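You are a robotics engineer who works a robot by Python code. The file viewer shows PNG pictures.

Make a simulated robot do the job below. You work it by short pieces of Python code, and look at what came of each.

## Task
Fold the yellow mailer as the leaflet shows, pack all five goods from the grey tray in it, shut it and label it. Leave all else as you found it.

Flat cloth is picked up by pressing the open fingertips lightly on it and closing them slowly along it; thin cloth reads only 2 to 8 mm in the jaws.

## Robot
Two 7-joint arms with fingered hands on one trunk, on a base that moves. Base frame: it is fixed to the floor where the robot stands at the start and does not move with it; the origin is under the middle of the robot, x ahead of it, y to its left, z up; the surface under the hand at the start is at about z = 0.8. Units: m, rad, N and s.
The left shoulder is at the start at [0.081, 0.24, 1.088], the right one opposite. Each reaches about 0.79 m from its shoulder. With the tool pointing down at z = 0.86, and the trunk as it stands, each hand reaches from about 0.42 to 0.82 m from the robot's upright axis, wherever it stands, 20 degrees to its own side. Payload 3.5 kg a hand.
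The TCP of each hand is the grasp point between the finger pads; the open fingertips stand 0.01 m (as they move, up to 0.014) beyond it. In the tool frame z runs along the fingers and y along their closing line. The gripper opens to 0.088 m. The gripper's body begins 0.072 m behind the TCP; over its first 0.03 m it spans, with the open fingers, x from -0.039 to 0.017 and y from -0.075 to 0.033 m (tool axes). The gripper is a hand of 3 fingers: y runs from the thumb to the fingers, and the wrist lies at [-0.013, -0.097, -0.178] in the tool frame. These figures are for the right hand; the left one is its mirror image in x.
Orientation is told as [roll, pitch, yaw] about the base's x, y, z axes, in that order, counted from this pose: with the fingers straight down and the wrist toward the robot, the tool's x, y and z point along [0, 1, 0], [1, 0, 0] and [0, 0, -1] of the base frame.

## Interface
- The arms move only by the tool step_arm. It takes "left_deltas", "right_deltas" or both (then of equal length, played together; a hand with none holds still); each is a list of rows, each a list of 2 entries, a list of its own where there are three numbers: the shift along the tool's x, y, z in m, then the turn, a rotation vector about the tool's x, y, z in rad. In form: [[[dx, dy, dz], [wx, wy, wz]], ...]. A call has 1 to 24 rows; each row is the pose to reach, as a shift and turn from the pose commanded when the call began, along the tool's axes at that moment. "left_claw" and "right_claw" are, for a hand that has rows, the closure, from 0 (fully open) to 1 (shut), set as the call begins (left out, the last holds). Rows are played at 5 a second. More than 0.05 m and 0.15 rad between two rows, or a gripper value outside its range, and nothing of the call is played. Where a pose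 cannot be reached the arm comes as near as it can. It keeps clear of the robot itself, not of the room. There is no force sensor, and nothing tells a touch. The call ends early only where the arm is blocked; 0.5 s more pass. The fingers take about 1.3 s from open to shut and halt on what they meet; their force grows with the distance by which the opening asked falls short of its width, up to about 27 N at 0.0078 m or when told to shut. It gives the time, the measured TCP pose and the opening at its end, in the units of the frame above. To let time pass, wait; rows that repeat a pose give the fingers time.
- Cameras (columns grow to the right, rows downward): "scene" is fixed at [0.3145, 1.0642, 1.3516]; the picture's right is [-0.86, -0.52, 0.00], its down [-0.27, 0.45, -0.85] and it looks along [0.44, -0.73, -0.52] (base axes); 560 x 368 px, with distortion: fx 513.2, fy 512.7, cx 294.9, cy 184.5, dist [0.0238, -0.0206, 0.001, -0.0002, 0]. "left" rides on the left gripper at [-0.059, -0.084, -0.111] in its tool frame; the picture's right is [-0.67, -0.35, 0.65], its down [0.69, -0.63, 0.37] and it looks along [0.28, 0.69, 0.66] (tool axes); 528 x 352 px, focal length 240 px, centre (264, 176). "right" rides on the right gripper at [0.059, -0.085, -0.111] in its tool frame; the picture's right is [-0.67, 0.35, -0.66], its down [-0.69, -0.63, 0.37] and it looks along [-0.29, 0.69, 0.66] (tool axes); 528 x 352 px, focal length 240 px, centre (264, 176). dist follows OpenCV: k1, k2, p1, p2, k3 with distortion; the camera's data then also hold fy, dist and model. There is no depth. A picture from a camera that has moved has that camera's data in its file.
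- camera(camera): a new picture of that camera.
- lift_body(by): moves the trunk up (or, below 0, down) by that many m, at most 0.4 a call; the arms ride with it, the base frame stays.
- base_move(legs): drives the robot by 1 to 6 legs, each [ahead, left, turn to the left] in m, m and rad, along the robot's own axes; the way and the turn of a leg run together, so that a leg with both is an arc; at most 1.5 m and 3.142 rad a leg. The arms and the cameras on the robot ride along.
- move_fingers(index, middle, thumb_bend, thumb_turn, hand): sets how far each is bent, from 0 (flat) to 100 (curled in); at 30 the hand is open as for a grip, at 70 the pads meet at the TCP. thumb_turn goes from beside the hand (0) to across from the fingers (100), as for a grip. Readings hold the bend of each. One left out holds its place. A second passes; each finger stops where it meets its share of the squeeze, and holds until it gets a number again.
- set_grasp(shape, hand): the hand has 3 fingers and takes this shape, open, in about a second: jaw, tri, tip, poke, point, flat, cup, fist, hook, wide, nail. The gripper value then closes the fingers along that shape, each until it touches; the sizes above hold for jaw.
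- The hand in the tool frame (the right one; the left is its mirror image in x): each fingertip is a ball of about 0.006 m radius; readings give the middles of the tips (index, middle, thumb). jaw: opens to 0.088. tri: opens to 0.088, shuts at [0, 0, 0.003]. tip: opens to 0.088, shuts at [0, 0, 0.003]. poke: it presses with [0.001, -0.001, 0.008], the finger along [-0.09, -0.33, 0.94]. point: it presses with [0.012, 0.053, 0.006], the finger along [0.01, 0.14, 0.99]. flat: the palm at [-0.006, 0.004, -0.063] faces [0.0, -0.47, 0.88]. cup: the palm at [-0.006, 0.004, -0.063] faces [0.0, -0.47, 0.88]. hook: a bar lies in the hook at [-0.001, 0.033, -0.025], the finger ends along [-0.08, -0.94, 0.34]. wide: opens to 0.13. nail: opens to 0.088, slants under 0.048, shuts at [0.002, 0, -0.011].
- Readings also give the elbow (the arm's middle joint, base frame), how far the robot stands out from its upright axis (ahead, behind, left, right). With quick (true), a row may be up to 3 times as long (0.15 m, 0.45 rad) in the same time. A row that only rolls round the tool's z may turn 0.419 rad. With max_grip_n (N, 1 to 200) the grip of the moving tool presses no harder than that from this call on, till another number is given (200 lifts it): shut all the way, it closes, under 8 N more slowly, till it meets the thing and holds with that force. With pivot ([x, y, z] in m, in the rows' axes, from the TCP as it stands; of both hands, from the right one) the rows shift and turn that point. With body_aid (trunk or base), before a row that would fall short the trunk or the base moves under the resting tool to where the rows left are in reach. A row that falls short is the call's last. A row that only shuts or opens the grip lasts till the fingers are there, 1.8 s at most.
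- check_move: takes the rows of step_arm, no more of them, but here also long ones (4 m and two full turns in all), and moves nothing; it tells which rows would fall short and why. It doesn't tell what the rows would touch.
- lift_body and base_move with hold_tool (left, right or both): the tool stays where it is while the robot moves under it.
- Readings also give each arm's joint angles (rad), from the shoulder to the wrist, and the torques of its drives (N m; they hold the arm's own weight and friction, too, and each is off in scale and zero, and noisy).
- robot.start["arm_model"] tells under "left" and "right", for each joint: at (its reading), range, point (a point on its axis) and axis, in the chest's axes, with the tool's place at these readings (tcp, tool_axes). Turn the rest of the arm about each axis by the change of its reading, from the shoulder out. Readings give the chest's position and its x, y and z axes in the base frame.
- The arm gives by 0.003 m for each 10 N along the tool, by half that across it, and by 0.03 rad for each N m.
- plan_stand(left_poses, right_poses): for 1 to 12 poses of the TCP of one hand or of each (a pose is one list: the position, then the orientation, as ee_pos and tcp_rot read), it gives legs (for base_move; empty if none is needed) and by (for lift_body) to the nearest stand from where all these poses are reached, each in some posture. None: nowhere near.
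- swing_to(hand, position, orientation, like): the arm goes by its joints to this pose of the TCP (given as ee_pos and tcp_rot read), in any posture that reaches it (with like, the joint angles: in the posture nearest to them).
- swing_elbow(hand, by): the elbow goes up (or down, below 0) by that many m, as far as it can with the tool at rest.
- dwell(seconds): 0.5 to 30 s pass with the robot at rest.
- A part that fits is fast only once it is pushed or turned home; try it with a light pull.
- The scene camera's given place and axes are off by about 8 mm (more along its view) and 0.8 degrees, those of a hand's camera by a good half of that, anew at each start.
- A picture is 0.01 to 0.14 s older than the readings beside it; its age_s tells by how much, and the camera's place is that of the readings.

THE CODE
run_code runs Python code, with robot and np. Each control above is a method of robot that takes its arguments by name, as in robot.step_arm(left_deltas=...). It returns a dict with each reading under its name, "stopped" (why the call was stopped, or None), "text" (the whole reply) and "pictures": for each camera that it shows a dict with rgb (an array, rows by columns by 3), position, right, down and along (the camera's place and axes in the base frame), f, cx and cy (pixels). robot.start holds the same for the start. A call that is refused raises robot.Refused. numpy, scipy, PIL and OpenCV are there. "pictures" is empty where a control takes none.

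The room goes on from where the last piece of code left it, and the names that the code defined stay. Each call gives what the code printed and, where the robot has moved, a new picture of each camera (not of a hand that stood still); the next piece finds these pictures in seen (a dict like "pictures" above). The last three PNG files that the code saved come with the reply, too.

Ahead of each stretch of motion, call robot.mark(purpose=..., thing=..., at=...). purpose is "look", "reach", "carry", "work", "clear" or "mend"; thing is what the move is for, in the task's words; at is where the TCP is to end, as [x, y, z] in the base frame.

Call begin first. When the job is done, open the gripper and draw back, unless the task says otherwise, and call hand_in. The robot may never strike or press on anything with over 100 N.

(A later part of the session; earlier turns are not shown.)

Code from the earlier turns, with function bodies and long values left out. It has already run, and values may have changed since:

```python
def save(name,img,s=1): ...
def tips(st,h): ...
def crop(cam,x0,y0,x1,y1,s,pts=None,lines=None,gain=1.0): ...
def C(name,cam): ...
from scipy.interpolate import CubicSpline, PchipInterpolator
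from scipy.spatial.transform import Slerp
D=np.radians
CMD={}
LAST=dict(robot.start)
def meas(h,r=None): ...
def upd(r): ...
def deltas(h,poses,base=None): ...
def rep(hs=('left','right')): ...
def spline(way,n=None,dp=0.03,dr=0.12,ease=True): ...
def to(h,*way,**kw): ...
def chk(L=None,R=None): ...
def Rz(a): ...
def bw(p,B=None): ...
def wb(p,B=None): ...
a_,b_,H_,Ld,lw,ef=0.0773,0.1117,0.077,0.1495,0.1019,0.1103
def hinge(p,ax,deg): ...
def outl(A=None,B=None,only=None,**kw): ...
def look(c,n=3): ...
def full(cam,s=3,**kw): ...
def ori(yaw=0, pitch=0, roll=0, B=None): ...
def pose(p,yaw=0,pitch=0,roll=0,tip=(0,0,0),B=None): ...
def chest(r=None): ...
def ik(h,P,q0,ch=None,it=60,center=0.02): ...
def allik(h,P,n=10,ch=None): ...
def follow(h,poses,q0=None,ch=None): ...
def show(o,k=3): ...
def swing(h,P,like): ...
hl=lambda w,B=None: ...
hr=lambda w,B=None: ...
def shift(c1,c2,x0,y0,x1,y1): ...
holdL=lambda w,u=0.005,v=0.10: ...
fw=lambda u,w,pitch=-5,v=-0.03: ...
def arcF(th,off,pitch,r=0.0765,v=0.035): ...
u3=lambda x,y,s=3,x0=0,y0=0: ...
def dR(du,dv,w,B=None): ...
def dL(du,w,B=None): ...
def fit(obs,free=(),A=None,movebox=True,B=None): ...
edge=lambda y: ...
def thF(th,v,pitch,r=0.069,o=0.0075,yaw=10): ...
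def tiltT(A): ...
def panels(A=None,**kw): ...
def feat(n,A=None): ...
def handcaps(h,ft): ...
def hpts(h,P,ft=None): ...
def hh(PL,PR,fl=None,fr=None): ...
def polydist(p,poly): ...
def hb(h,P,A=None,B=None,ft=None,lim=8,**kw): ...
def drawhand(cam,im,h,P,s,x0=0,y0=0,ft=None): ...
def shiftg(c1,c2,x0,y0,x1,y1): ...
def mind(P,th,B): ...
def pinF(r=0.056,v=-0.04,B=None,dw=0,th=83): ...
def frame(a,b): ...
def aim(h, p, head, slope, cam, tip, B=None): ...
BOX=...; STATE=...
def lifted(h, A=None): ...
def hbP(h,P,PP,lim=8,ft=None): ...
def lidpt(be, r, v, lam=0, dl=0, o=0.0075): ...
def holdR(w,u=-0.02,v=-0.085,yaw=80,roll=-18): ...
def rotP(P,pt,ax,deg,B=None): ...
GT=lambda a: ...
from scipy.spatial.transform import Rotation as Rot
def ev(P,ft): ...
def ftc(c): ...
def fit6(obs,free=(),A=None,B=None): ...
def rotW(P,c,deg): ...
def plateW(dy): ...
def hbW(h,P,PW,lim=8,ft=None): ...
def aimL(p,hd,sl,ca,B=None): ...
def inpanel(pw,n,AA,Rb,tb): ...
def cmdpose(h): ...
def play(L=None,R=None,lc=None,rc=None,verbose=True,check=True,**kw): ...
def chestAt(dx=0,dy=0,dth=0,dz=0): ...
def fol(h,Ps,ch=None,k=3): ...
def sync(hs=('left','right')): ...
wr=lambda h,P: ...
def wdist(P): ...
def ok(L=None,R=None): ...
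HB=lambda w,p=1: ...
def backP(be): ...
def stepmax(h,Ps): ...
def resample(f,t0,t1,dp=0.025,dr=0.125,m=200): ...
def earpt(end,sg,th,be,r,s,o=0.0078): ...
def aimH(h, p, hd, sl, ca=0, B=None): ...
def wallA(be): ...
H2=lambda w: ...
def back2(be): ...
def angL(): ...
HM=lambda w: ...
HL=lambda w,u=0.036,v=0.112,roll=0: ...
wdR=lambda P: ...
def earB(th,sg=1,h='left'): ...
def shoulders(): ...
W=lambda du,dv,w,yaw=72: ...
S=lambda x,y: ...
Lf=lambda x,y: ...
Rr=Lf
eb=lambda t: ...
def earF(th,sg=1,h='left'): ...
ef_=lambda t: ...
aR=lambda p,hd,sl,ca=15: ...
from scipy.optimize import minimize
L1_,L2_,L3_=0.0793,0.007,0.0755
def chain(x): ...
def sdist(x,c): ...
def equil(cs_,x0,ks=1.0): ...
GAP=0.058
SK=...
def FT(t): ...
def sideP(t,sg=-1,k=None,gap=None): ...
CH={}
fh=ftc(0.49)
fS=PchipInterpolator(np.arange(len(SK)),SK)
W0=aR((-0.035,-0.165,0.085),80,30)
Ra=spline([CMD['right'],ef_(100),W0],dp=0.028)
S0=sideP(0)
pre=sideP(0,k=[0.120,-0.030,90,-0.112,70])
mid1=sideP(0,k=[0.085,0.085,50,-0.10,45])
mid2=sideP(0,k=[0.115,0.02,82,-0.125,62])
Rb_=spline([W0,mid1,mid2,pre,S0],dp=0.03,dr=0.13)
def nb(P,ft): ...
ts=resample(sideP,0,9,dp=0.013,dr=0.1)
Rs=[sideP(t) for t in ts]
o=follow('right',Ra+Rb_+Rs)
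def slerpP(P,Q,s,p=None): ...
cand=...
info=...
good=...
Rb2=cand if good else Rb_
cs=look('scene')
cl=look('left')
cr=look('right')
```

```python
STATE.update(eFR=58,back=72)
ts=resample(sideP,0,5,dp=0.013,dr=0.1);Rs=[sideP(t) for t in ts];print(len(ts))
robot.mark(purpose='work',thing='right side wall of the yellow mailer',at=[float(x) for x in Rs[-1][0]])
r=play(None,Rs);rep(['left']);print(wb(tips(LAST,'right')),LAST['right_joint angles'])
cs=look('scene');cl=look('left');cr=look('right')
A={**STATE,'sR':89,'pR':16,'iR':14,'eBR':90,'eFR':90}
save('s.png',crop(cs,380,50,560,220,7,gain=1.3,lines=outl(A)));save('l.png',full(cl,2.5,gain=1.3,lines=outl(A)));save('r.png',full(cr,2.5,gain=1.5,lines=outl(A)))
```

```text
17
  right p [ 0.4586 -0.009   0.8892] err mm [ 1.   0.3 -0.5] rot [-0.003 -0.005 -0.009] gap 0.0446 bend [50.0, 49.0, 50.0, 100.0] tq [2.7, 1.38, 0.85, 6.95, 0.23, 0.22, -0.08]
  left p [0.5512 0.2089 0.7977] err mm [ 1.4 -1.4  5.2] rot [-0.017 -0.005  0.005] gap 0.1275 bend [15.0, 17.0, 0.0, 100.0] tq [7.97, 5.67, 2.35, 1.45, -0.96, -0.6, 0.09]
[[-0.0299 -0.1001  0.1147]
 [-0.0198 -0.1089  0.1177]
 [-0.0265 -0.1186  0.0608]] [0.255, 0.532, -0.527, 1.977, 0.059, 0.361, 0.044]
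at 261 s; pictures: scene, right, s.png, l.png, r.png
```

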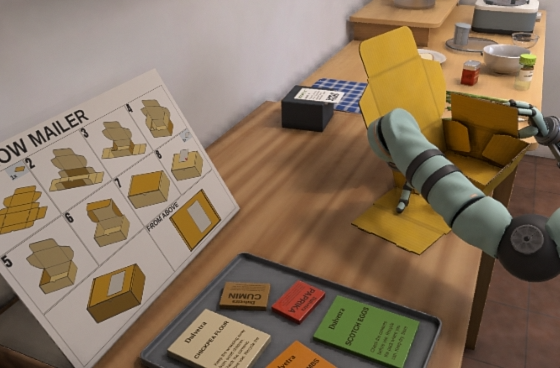

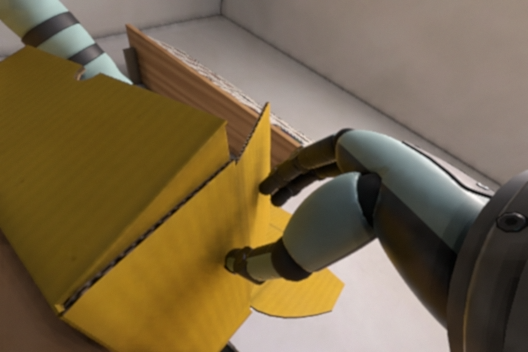

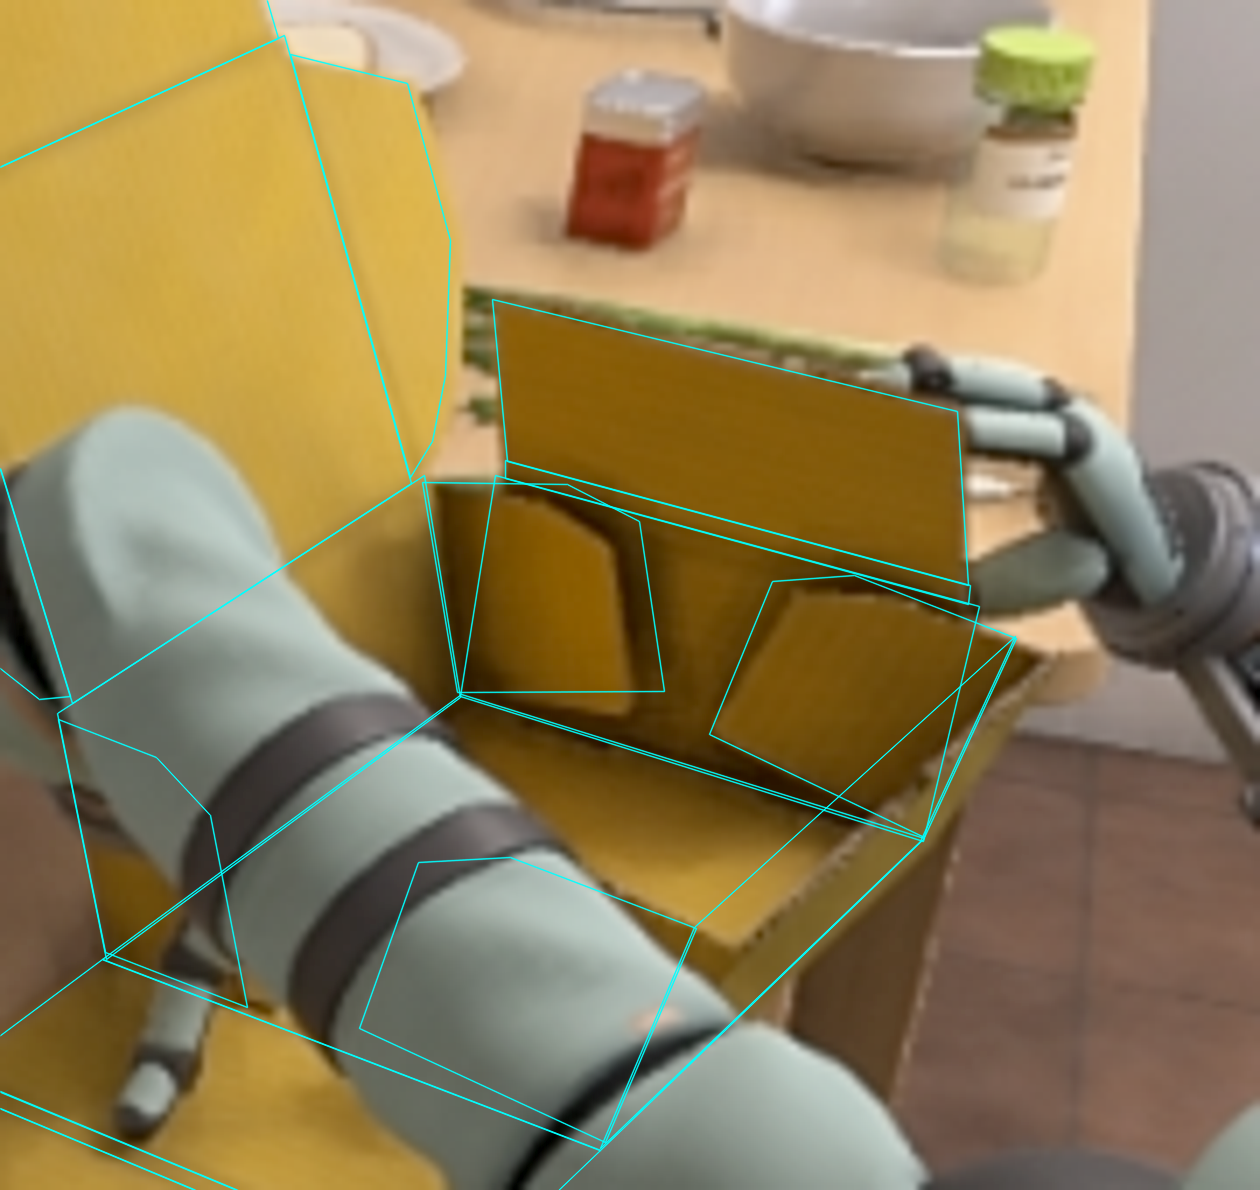

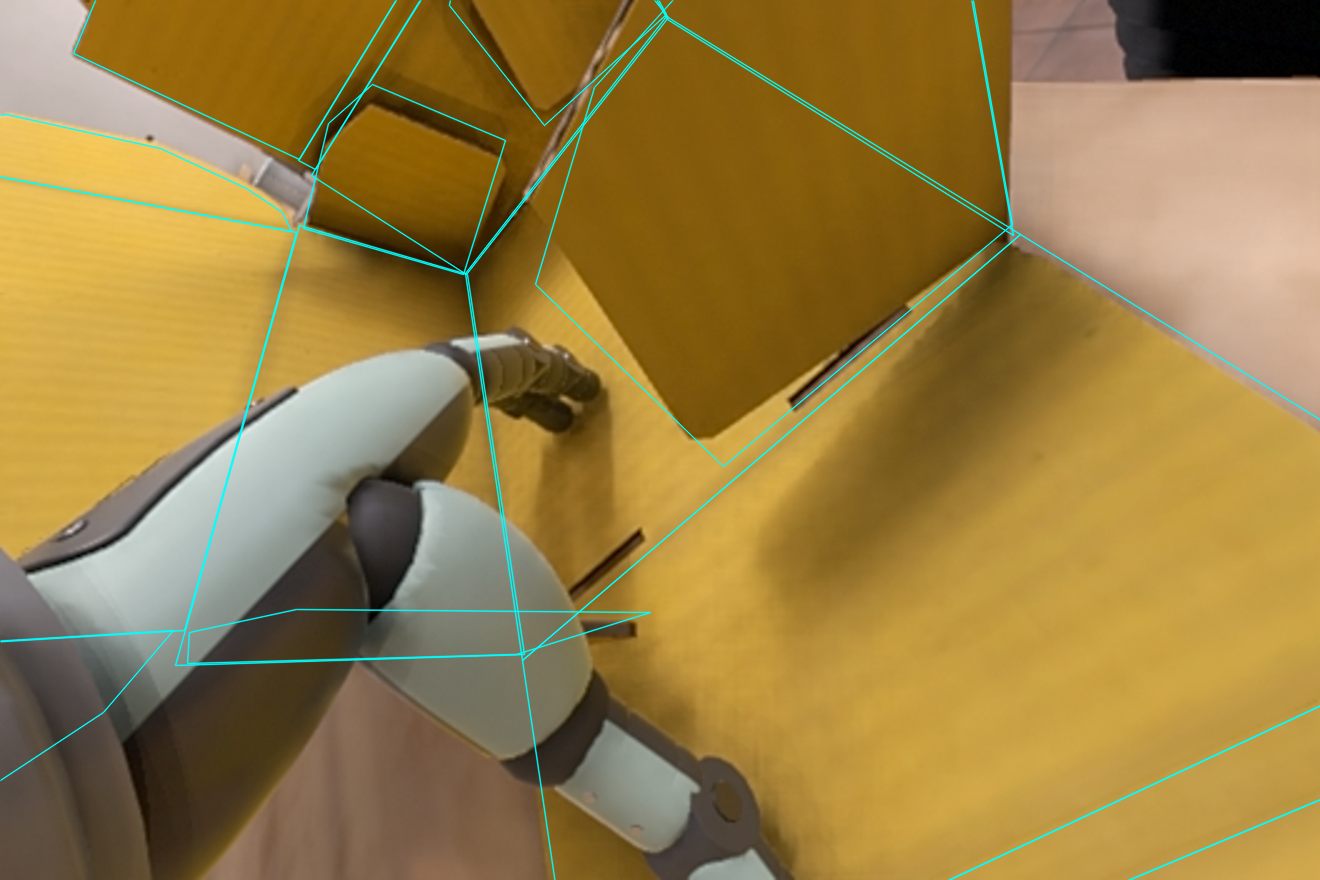

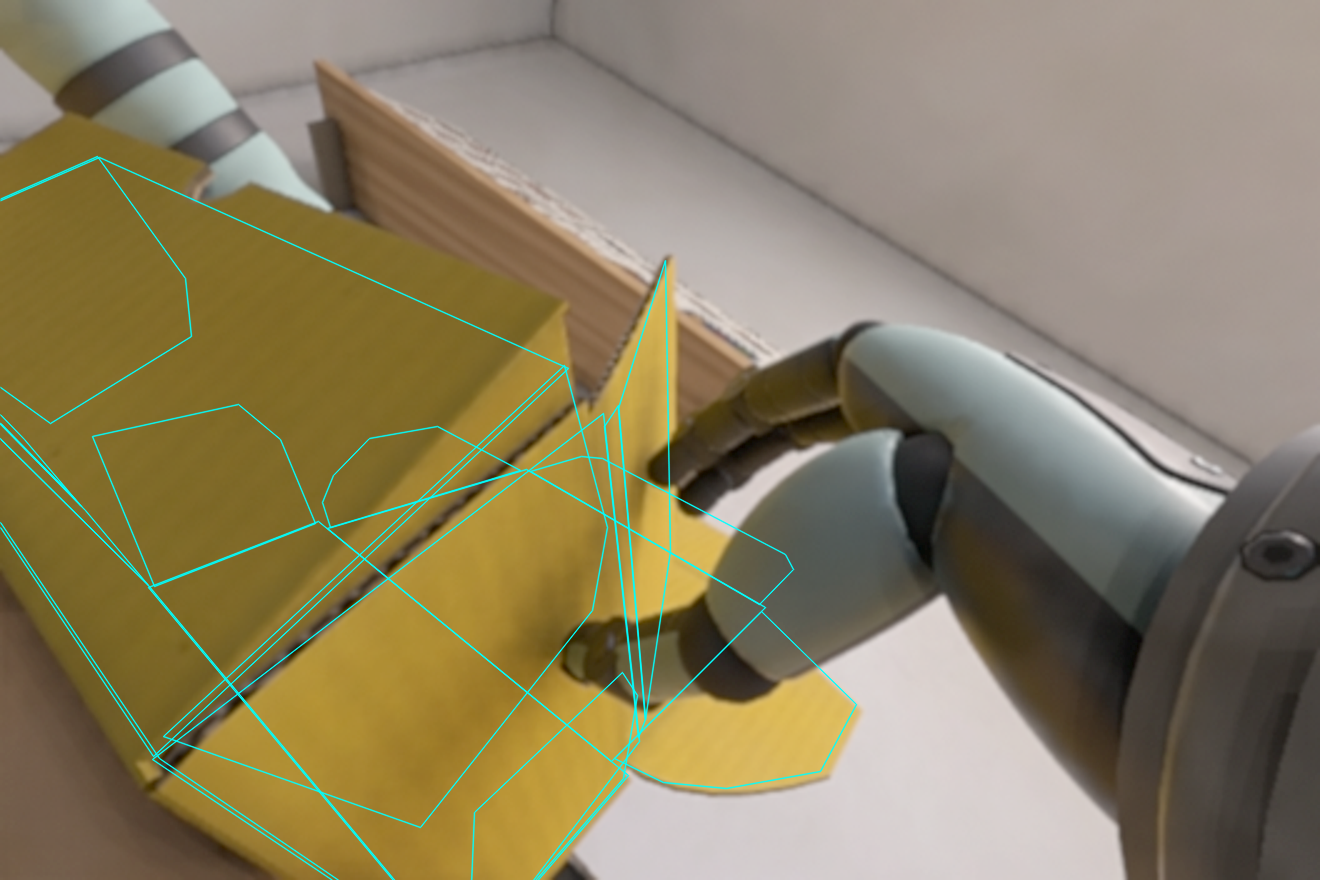

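```python
S=lambda x,y:u3(x,y,7,380,50)
obs=[(cs,('eBR',3),S(535,497)),(cs,('eBR',2),S(611,545)),(cs,('eBR',1),S(635,710)),(cs,('eFR',2),S(793,592)),(cs,('eFR',3),S(878,589)),(cs,('eFR',1),S(713,735)),(cs,('iR',1),S(493,300)),(cs,('iR',2),S(960,412)),(cs,('front',2),S(1042,655)),(cs,('front',3),S(738,945)),(cs,('lid',1),S(413,480)),(cs,('lid',2),S(272,37)),
(cl,('eBR',2),Lf(371,103)),(cl,('eBR',1),Lf(505,160)),(cl,('iR',1),Lf(74,54)),(cl,('eFL',2),Lf(526,198)),(cl,'B1L',Lf(641,533)),(cl,'F1L',Lf(790,404)),(cl,'F2L',Lf(909,309)),
(cr,('front',2),Rr(566,302)),(cr,('sR',2),Rr(588,400)),(cr,('iR',2),Rr(669,257)),(cr,'cFR',Rr(150,785)),(cr,('dR',4),Rr(858,708))]
B_,A_=fit(obs,('back','lid','front','eFL','eFR','eBR','sR','pR'),{**STATE,'sR':90,'pR':16,'iR':14,'eBR':100,'eFR':100})
for n in ('eBR','eFR','sR'): print(n,np.round(panels(A_)[n],4).tolist())
save('s.png',crop(cs,430,85,545,180,11,gain=1.6));save('l.png',crop(cl,80,0,300,130,6,gain=1.6))
```

```text
box [0.5075 0.0944] -11.1 {'back': np.float64(71.6), 'lid': np.float64(-8.1), 'front': np.float64(71.6), 'eFL': np.float64(81.6), 'eFR': np.float64(106.7), 'eBR': np.float64(107.1), 'sR': np.float64(92.6), 'pR': np.float64(10.7)} res [ 1.5 -0.2 -0.9 -0.8 -0.5  0.2  0.9  0.2  1.8  0.4 -0.3  0.1  0.4 -0.6 -0.1 -0.3  2.  -0.1 -1.3  0.1  0.9  0.1  1.6 -0.1 -1.   0.1  1.3 -0.4 -1.3 -2.3  1.8
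 -1.4 -0.7 -2.1 -1.2 -1.4 -3.4 -2.6 -4.3  6.6  0.6  1.1 -1.8 -0.4  4.1 -8.6  2.2  2.3]
eBR [[0.0781, -0.1097, 0.0034], [0.0131, -0.0886, 0.0251], [0.0311, -0.0886, 0.0792], [0.0551, -0.0951, 0.0849], [0.1011, -0.1097, 0.0727]]
eFR [[-0.0781, -0.1097, 0.0034], [-0.0129, -0.0892, 0.0251], [-0.0309, -0.0892, 0.0792], [-0.055, -0.0955, 0.0849], [-0.1011, -0.1097, 0.0727]]
sR [[0.0773, -0.1111, 0.0016], [0.0773, -0.1075, 0.0808], [-0.0773, -0.1075, 0.0808], [-0.0773, -0.1111, 0.0016]]
at 261 s; pictures: s.png, l.png
```

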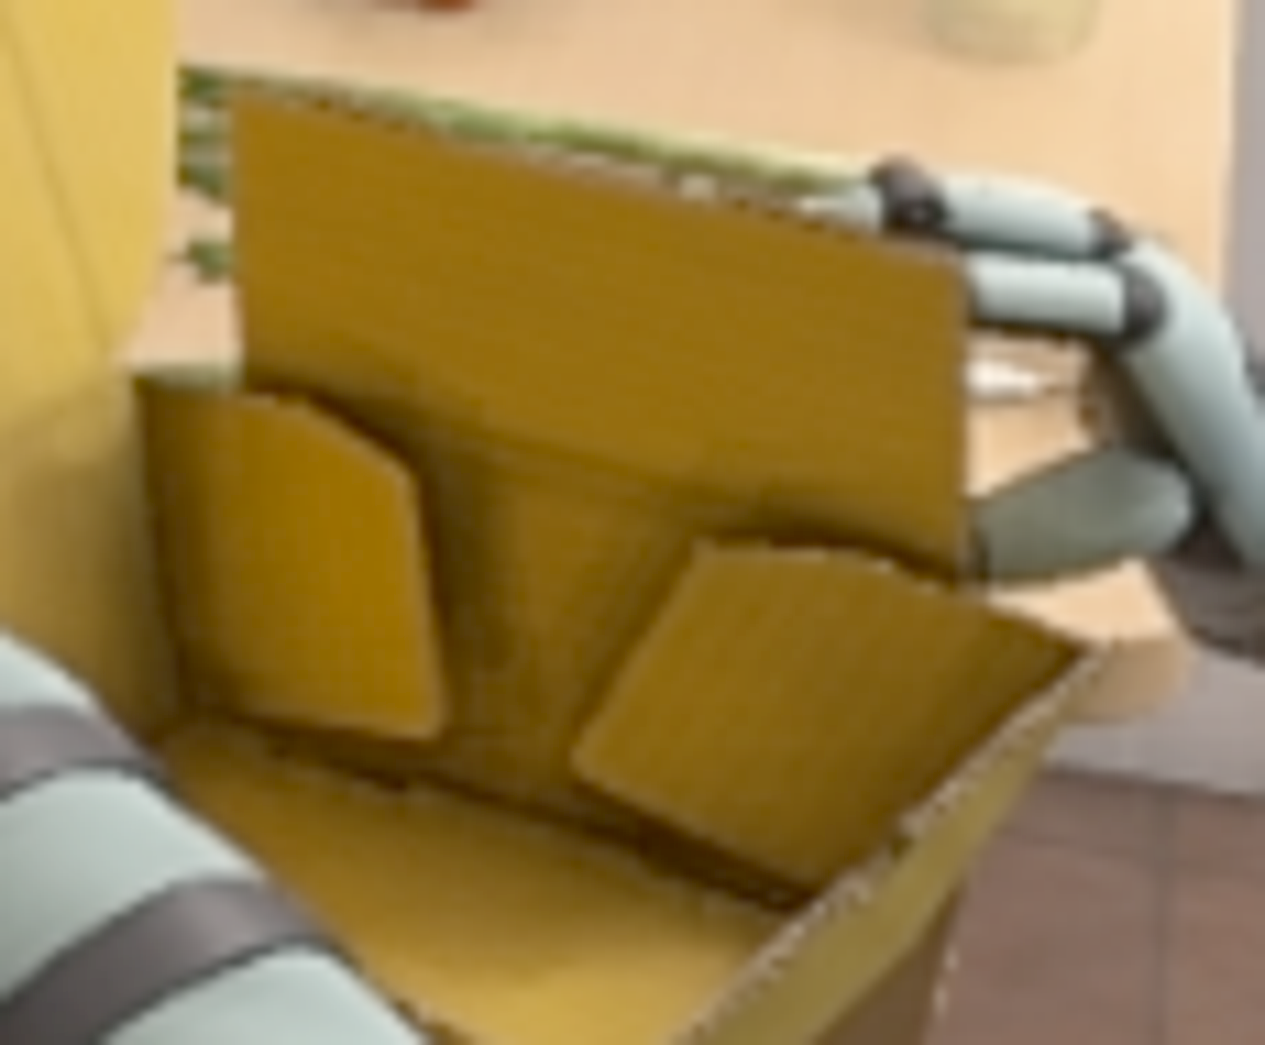

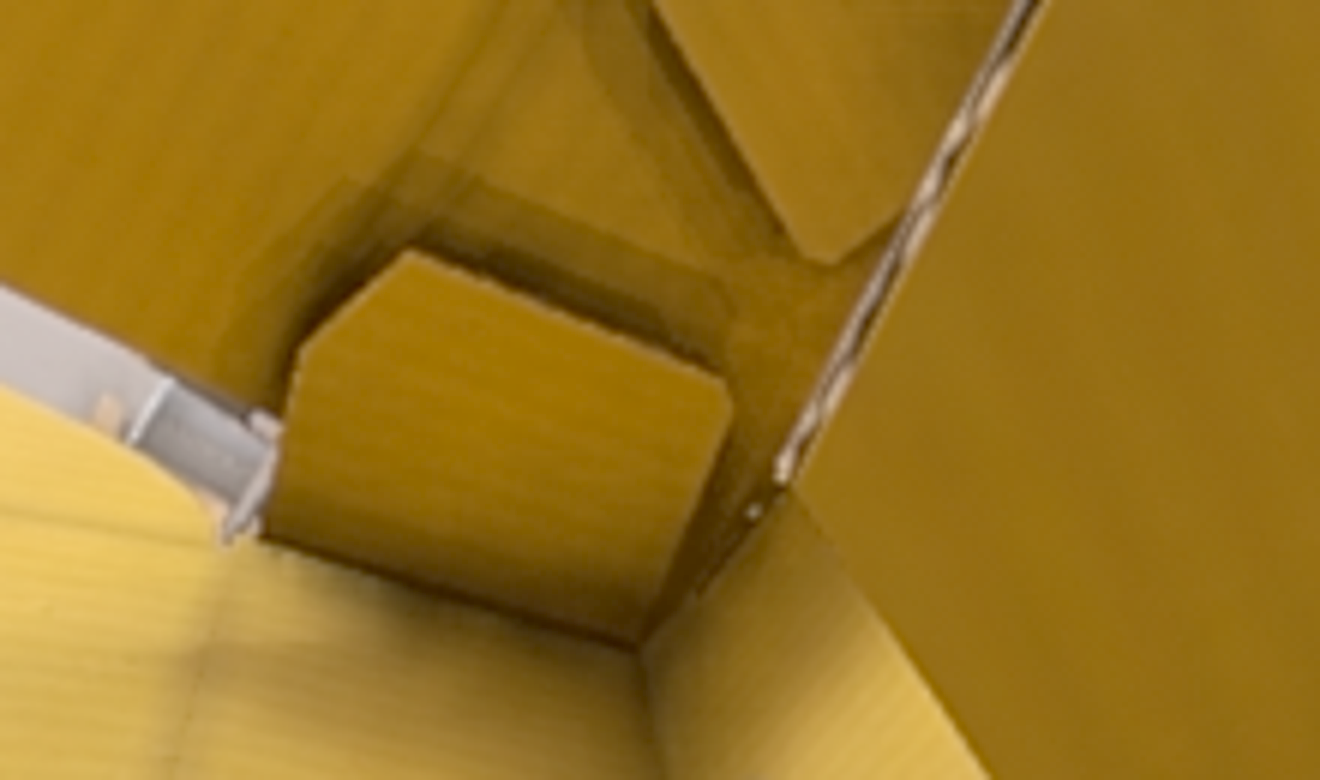

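```python
BOX[:]=list(B_);STATE.update(back=72,front=72,lid=-8)
SK[5:,0]+=0.0015;fS=PchipInterpolator(np.arange(len(SK)),SK)
Rs=spline([CMD['right'],sideP(5.1)],n=2)+[sideP(5.1)]*4+[sideP(t) for t in (5.3,5.5)]
r=play(None,Rs);print(wb(tips(LAST,'right')))
cs=look('scene');cl=look('left');cr=look('right')
A={**STATE,'sR':89,'pR':24,'iR':22,'eBR':90,'eFR':90}
save('s.png',crop(cs,430,85,545,180,11,gain=1.6,lines=outl(A,only=['eBR','eFR'])));save('l.png',crop(cl,80,0,300,130,6,gain=1.6,lines=outl(A,only=['eBR','eFR'])));save('r.png',full(cr,2.5,gain=1.5))
```

```text
right p [ 0.4643 -0.0069  0.8893] err mm [2.2 0.4 0.8] rot [ 0.002 -0.002 -0.001] gap 0.0455 bend [49.0, 49.0, 50.0, 100.0] tq [3.22, 2.77, 1.57, 5.37, 0.16, -0.04, -0.1]
[[-0.0258 -0.0894  0.1125]
 [-0.0131 -0.098   0.1163]
 [-0.0204 -0.1174  0.062 ]]
at 264 s; pictures: scene, right, s.png, l.png, r.png
```

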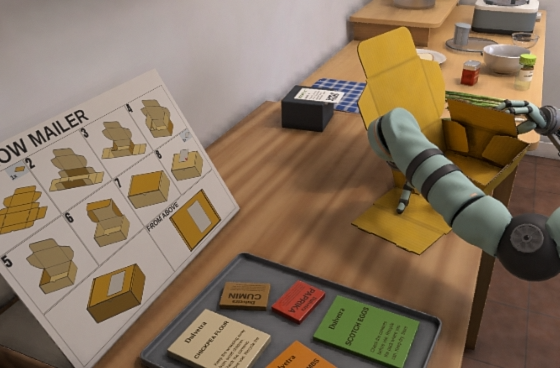

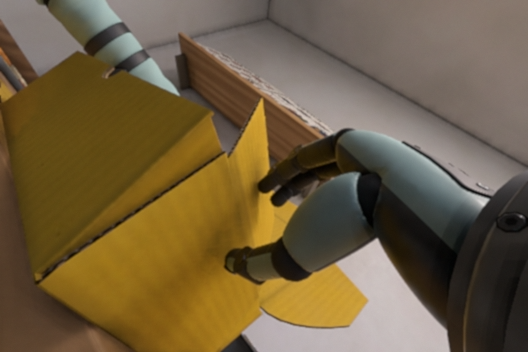

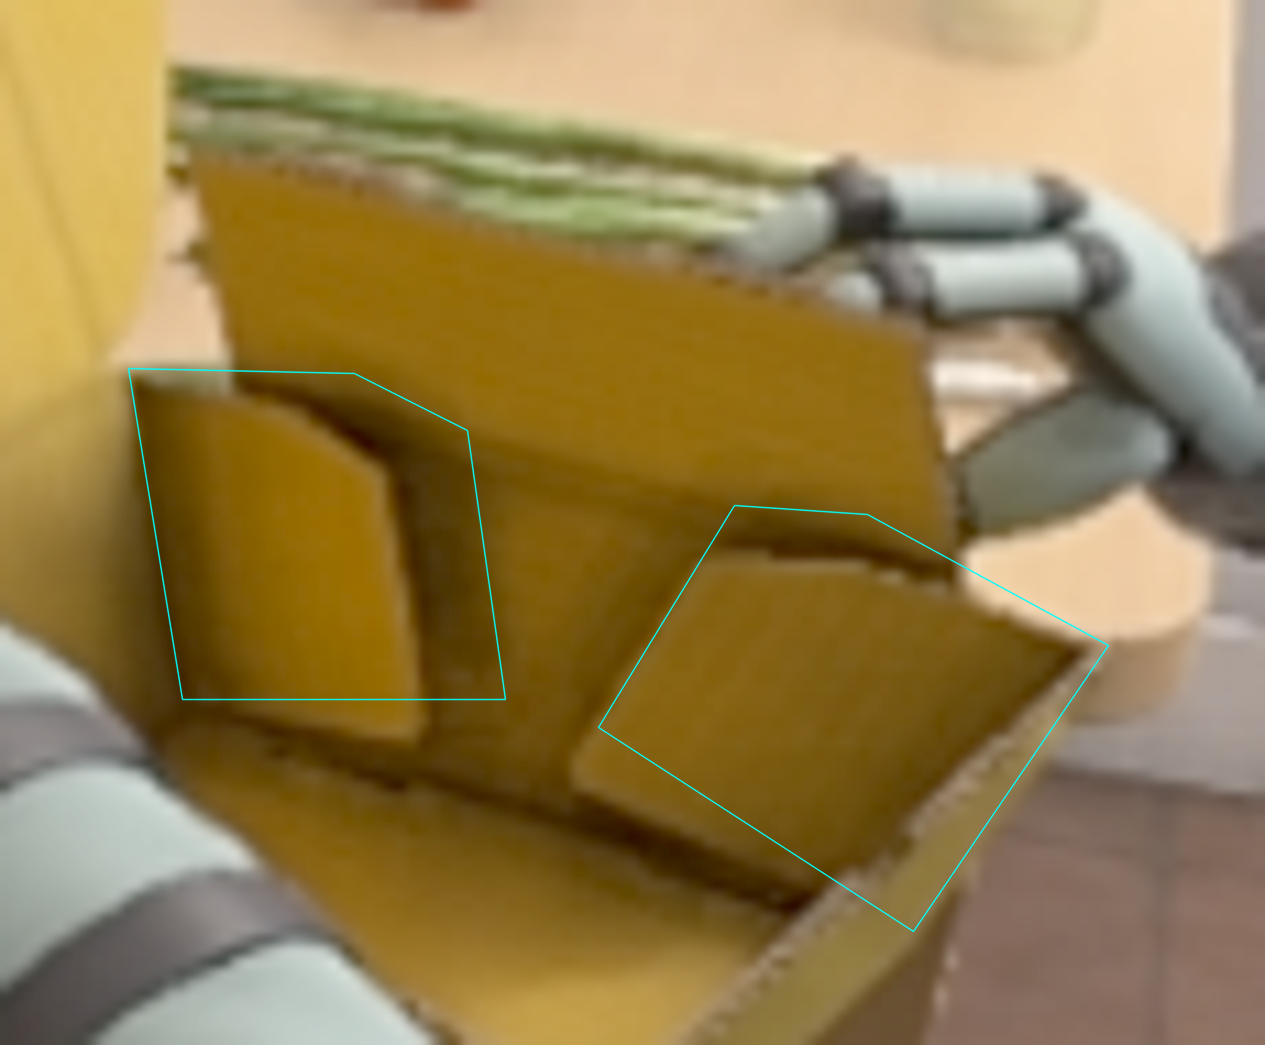

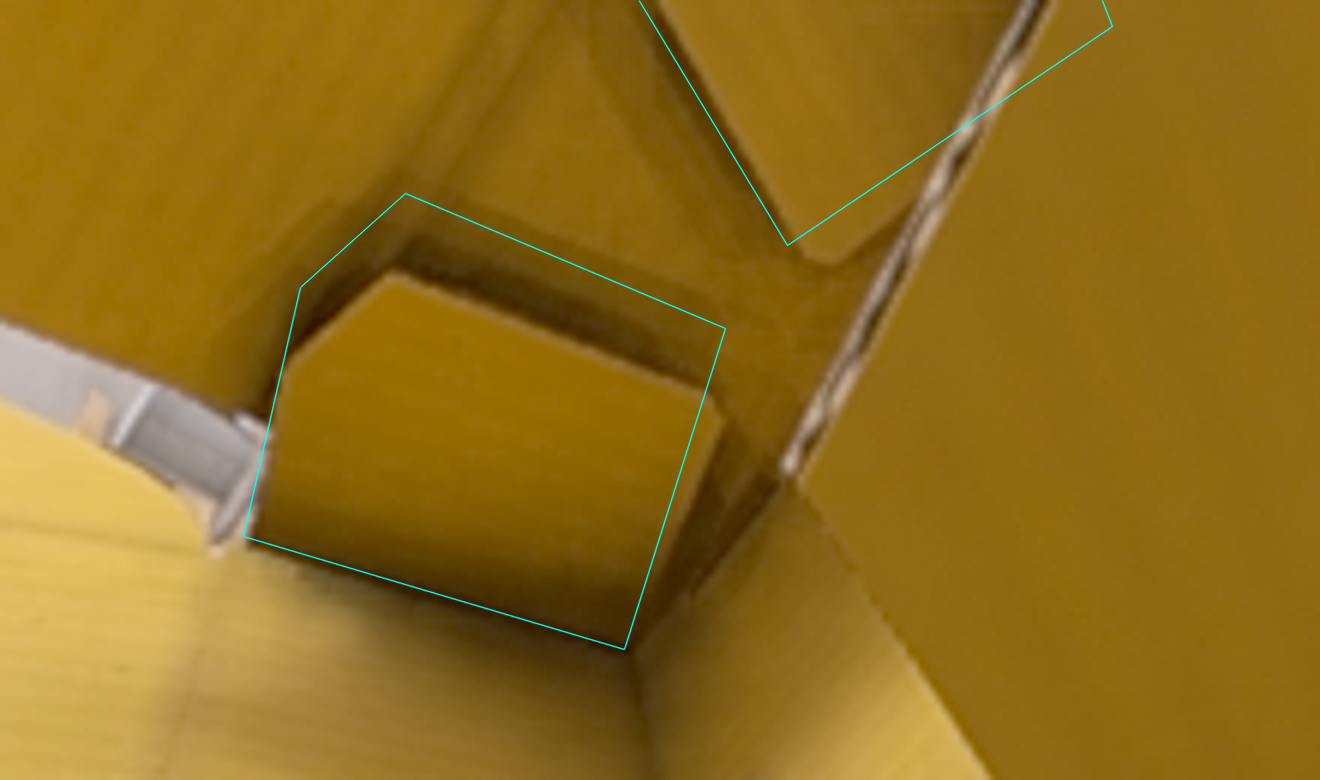

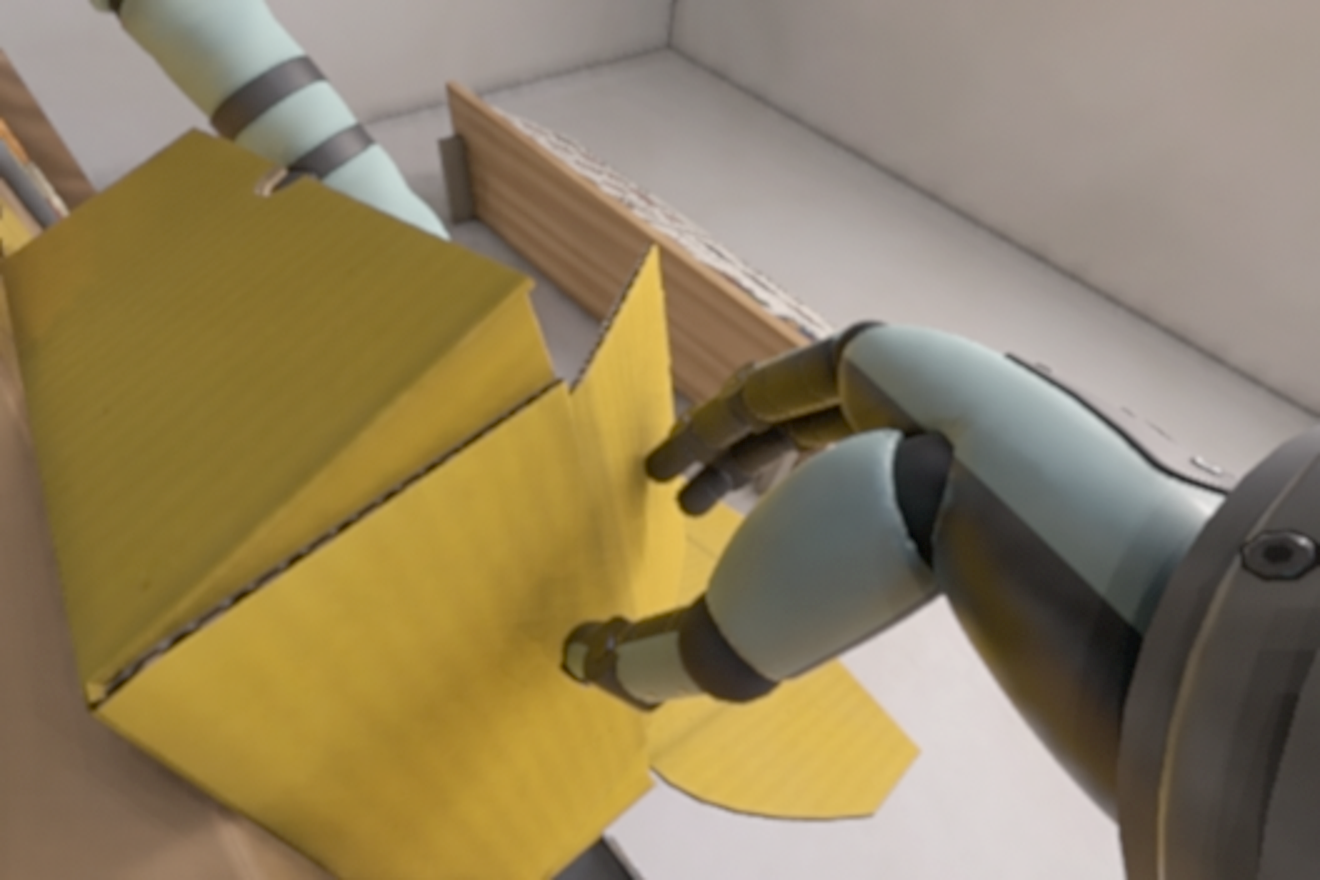

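```python
obs=[(cr,'cFR',Rr(95,712)),(cr,('sR',2),Rr(562,380)),(cr,('sR',1),Rr(653,779)),(cr,('iR',2),Rr(655,247)),(cr,('iR',3),Rr(571,392)),(cr,('front',2),Rr(527,283)),(cr,('front',3),Rr(197,129)),(cr,'cFL',Rr(3,262)),(cr,('dR',4),Rr(919,750)),(cr,('dR',3),Rr(873,815))]
S=lambda x,y:u3(x,y,11,430,85);Lz=lambda x,y:u3(x,y,6,80,0)
obs2=[(cs,('eBR',2),S(385,470)),(cs,('eBR',1),S(425,738)),(cs,('eFR',2),S(706,560)),(cs,('eFR',1),S(568,775)),(cs,('iR',1),S(188,158)),(cs,('iR',2),S(922,325)),(cs,('iR',0),S(235,365)),(cs,('iR',3),S(950,570)),(cs,('front',2),S(1100,650)),(cl,('eBR',2),Lz(393,270)),(cl,('eBR',1),Lz(722,412))]
B2_,A2_=fit(obs+obs2,('back','lid','front','eFR','eBR','sR','pR','iR','dR'),{**STATE,'sR':92,'pR':20,'iR':20,'eBR':108,'eFR':108})
print(hb('right',meas('right'),A2_,B2_,lim=12),wb(tips(LAST,'right'),B2_))
save('r.png',crop(cr,20,80,320,330,4.5,gain=1.3,lines=outl(A2_,B2_,only=['sR','pR','iR','front'])))
```

```text
box [0.5046 0.0927] -10.6 {'back': np.float64(71.1), 'lid': np.float64(-12.0), 'front': np.float64(70.2), 'eFR': np.float64(111.7), 'eBR': np.float64(114.0), 'sR': np.float64(94.0), 'pR': np.float64(68.4), 'iR': np.float64(-38.7), 'dR': np.float64(4.5)} res [  2.7  -2.7   6.6   2.8   2.7 -15.4  -0.6  -0.4  -0.7  -2.2  -0.8   2.4  -1.9   0.7   2.8   0.3   2.4   2.    2.3  -0.   -0.7   0.3  -0.3   0.5   2.   -0.
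   1.2   0.4   1.2  -1.2   1.    0.3   0.6   0.9   1.6   0.4   3.1  -0.4  -0.7   0.6   1.6  -1.5]
{'sR:th3': 1, 'iR:ix2': 7, 'iR:ix3': -1, 'iR:mid3': 9, 'table:cam': 5} [[-0.0241 -0.0869  0.1125]
 [-0.0115 -0.0956  0.1163]
 [-0.0191 -0.1149  0.062 ]]
at 264 s; pictures: r.png
```

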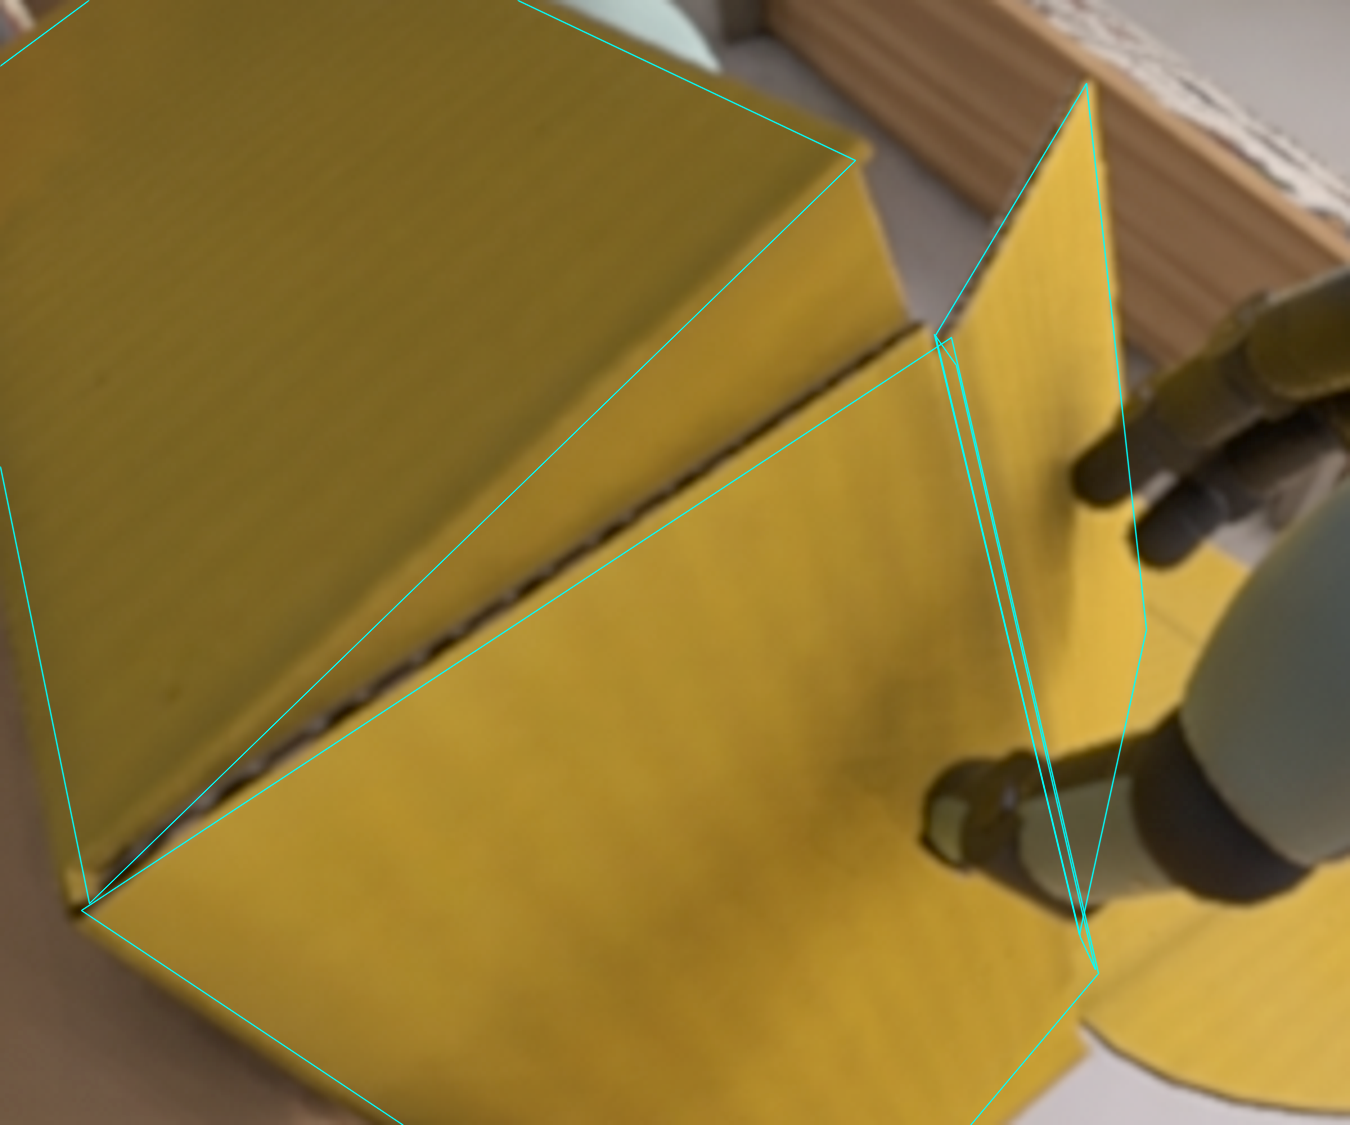

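```python
BOX[:]=list(B2_)
def sideFT(F,T,u,lam,sg=-1):
    F=np.array(F,float);T=np.array(T,float);d=T-F;rho=np.degrees(np.arctan2(-d[1],d[0]))
    return sideP(0,sg,k=[F[0],F[1],rho,u,lam],gap=np.linalg.norm(d))
def onwall(Fq,Fw,gap,Tq=0.0085): return (Fq,Fw),(Tq,Fw-np.sqrt(gap**2-(Tq-Fq)**2))
G=0.0895
KA=sideFT(*onwall(-0.019,0.147,G),-0.020,40)
KB=[sideFT(*onwall(q,w,G),u,lam) for q,w,u,lam in [(-0.030,0.143,-0.018,37),(-0.040,0.136,-0.016,34),(-0.048,0.128,-0.014,31),(-0.054,0.119,-0.012,29),(-0.058,0.110,-0.010,27),(-0.060,0.103,-0.009,26)]]
Rs=spline([CMD['right'],KA],n=3)+[KA]*2+KB;print(stepmax('right',Rs),[hb('right',P,{**STATE,'sR':90,'pR':45,'iR':45},ft=ftc(.12),lim=0) for P in KB[-2:]])
r=play(None,Rs,rc=0.12);print(wb(tips(LAST,'right')))
cs=look('scene');cl=look('left');cr=look('right')
A={**STATE,'sR':89,'pR':42,'iR':40,'eBR':90,'eFR':90}
save('s.png',crop(cs,430,85,545,180,11,gain=1.6,lines=outl(A,only=['eBR','eFR','iR'])));save('l.png',crop(cl,40,0,300,130,5,gain=1.6));save('r.png',full(cr,2.5,gain=1.5,lines=outl(A,only=['sR','iR','front'])))
```

```text
(np.float64(0.007382893186549631), 0.1423291961756084) [{}, {'eFR:th1': -1}]
  right p [0.4811 0.0086 0.8791] err mm [2.7 0.2 2.8] rot [ 0.005 -0.006  0.001] gap 0.0787 bend [33.0, 35.0, 33.0, 98.0] tq [4.16, 5.11, 2.65, 0.52, 0.16, -0.49, -0.18]
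[[-0.0125 -0.0478  0.1067]
 [ 0.0018 -0.0532  0.1091]
 [-0.0059 -0.1205  0.0469]]
at 266 s; pictures: scene, right, s.png, l.png, r.png
```

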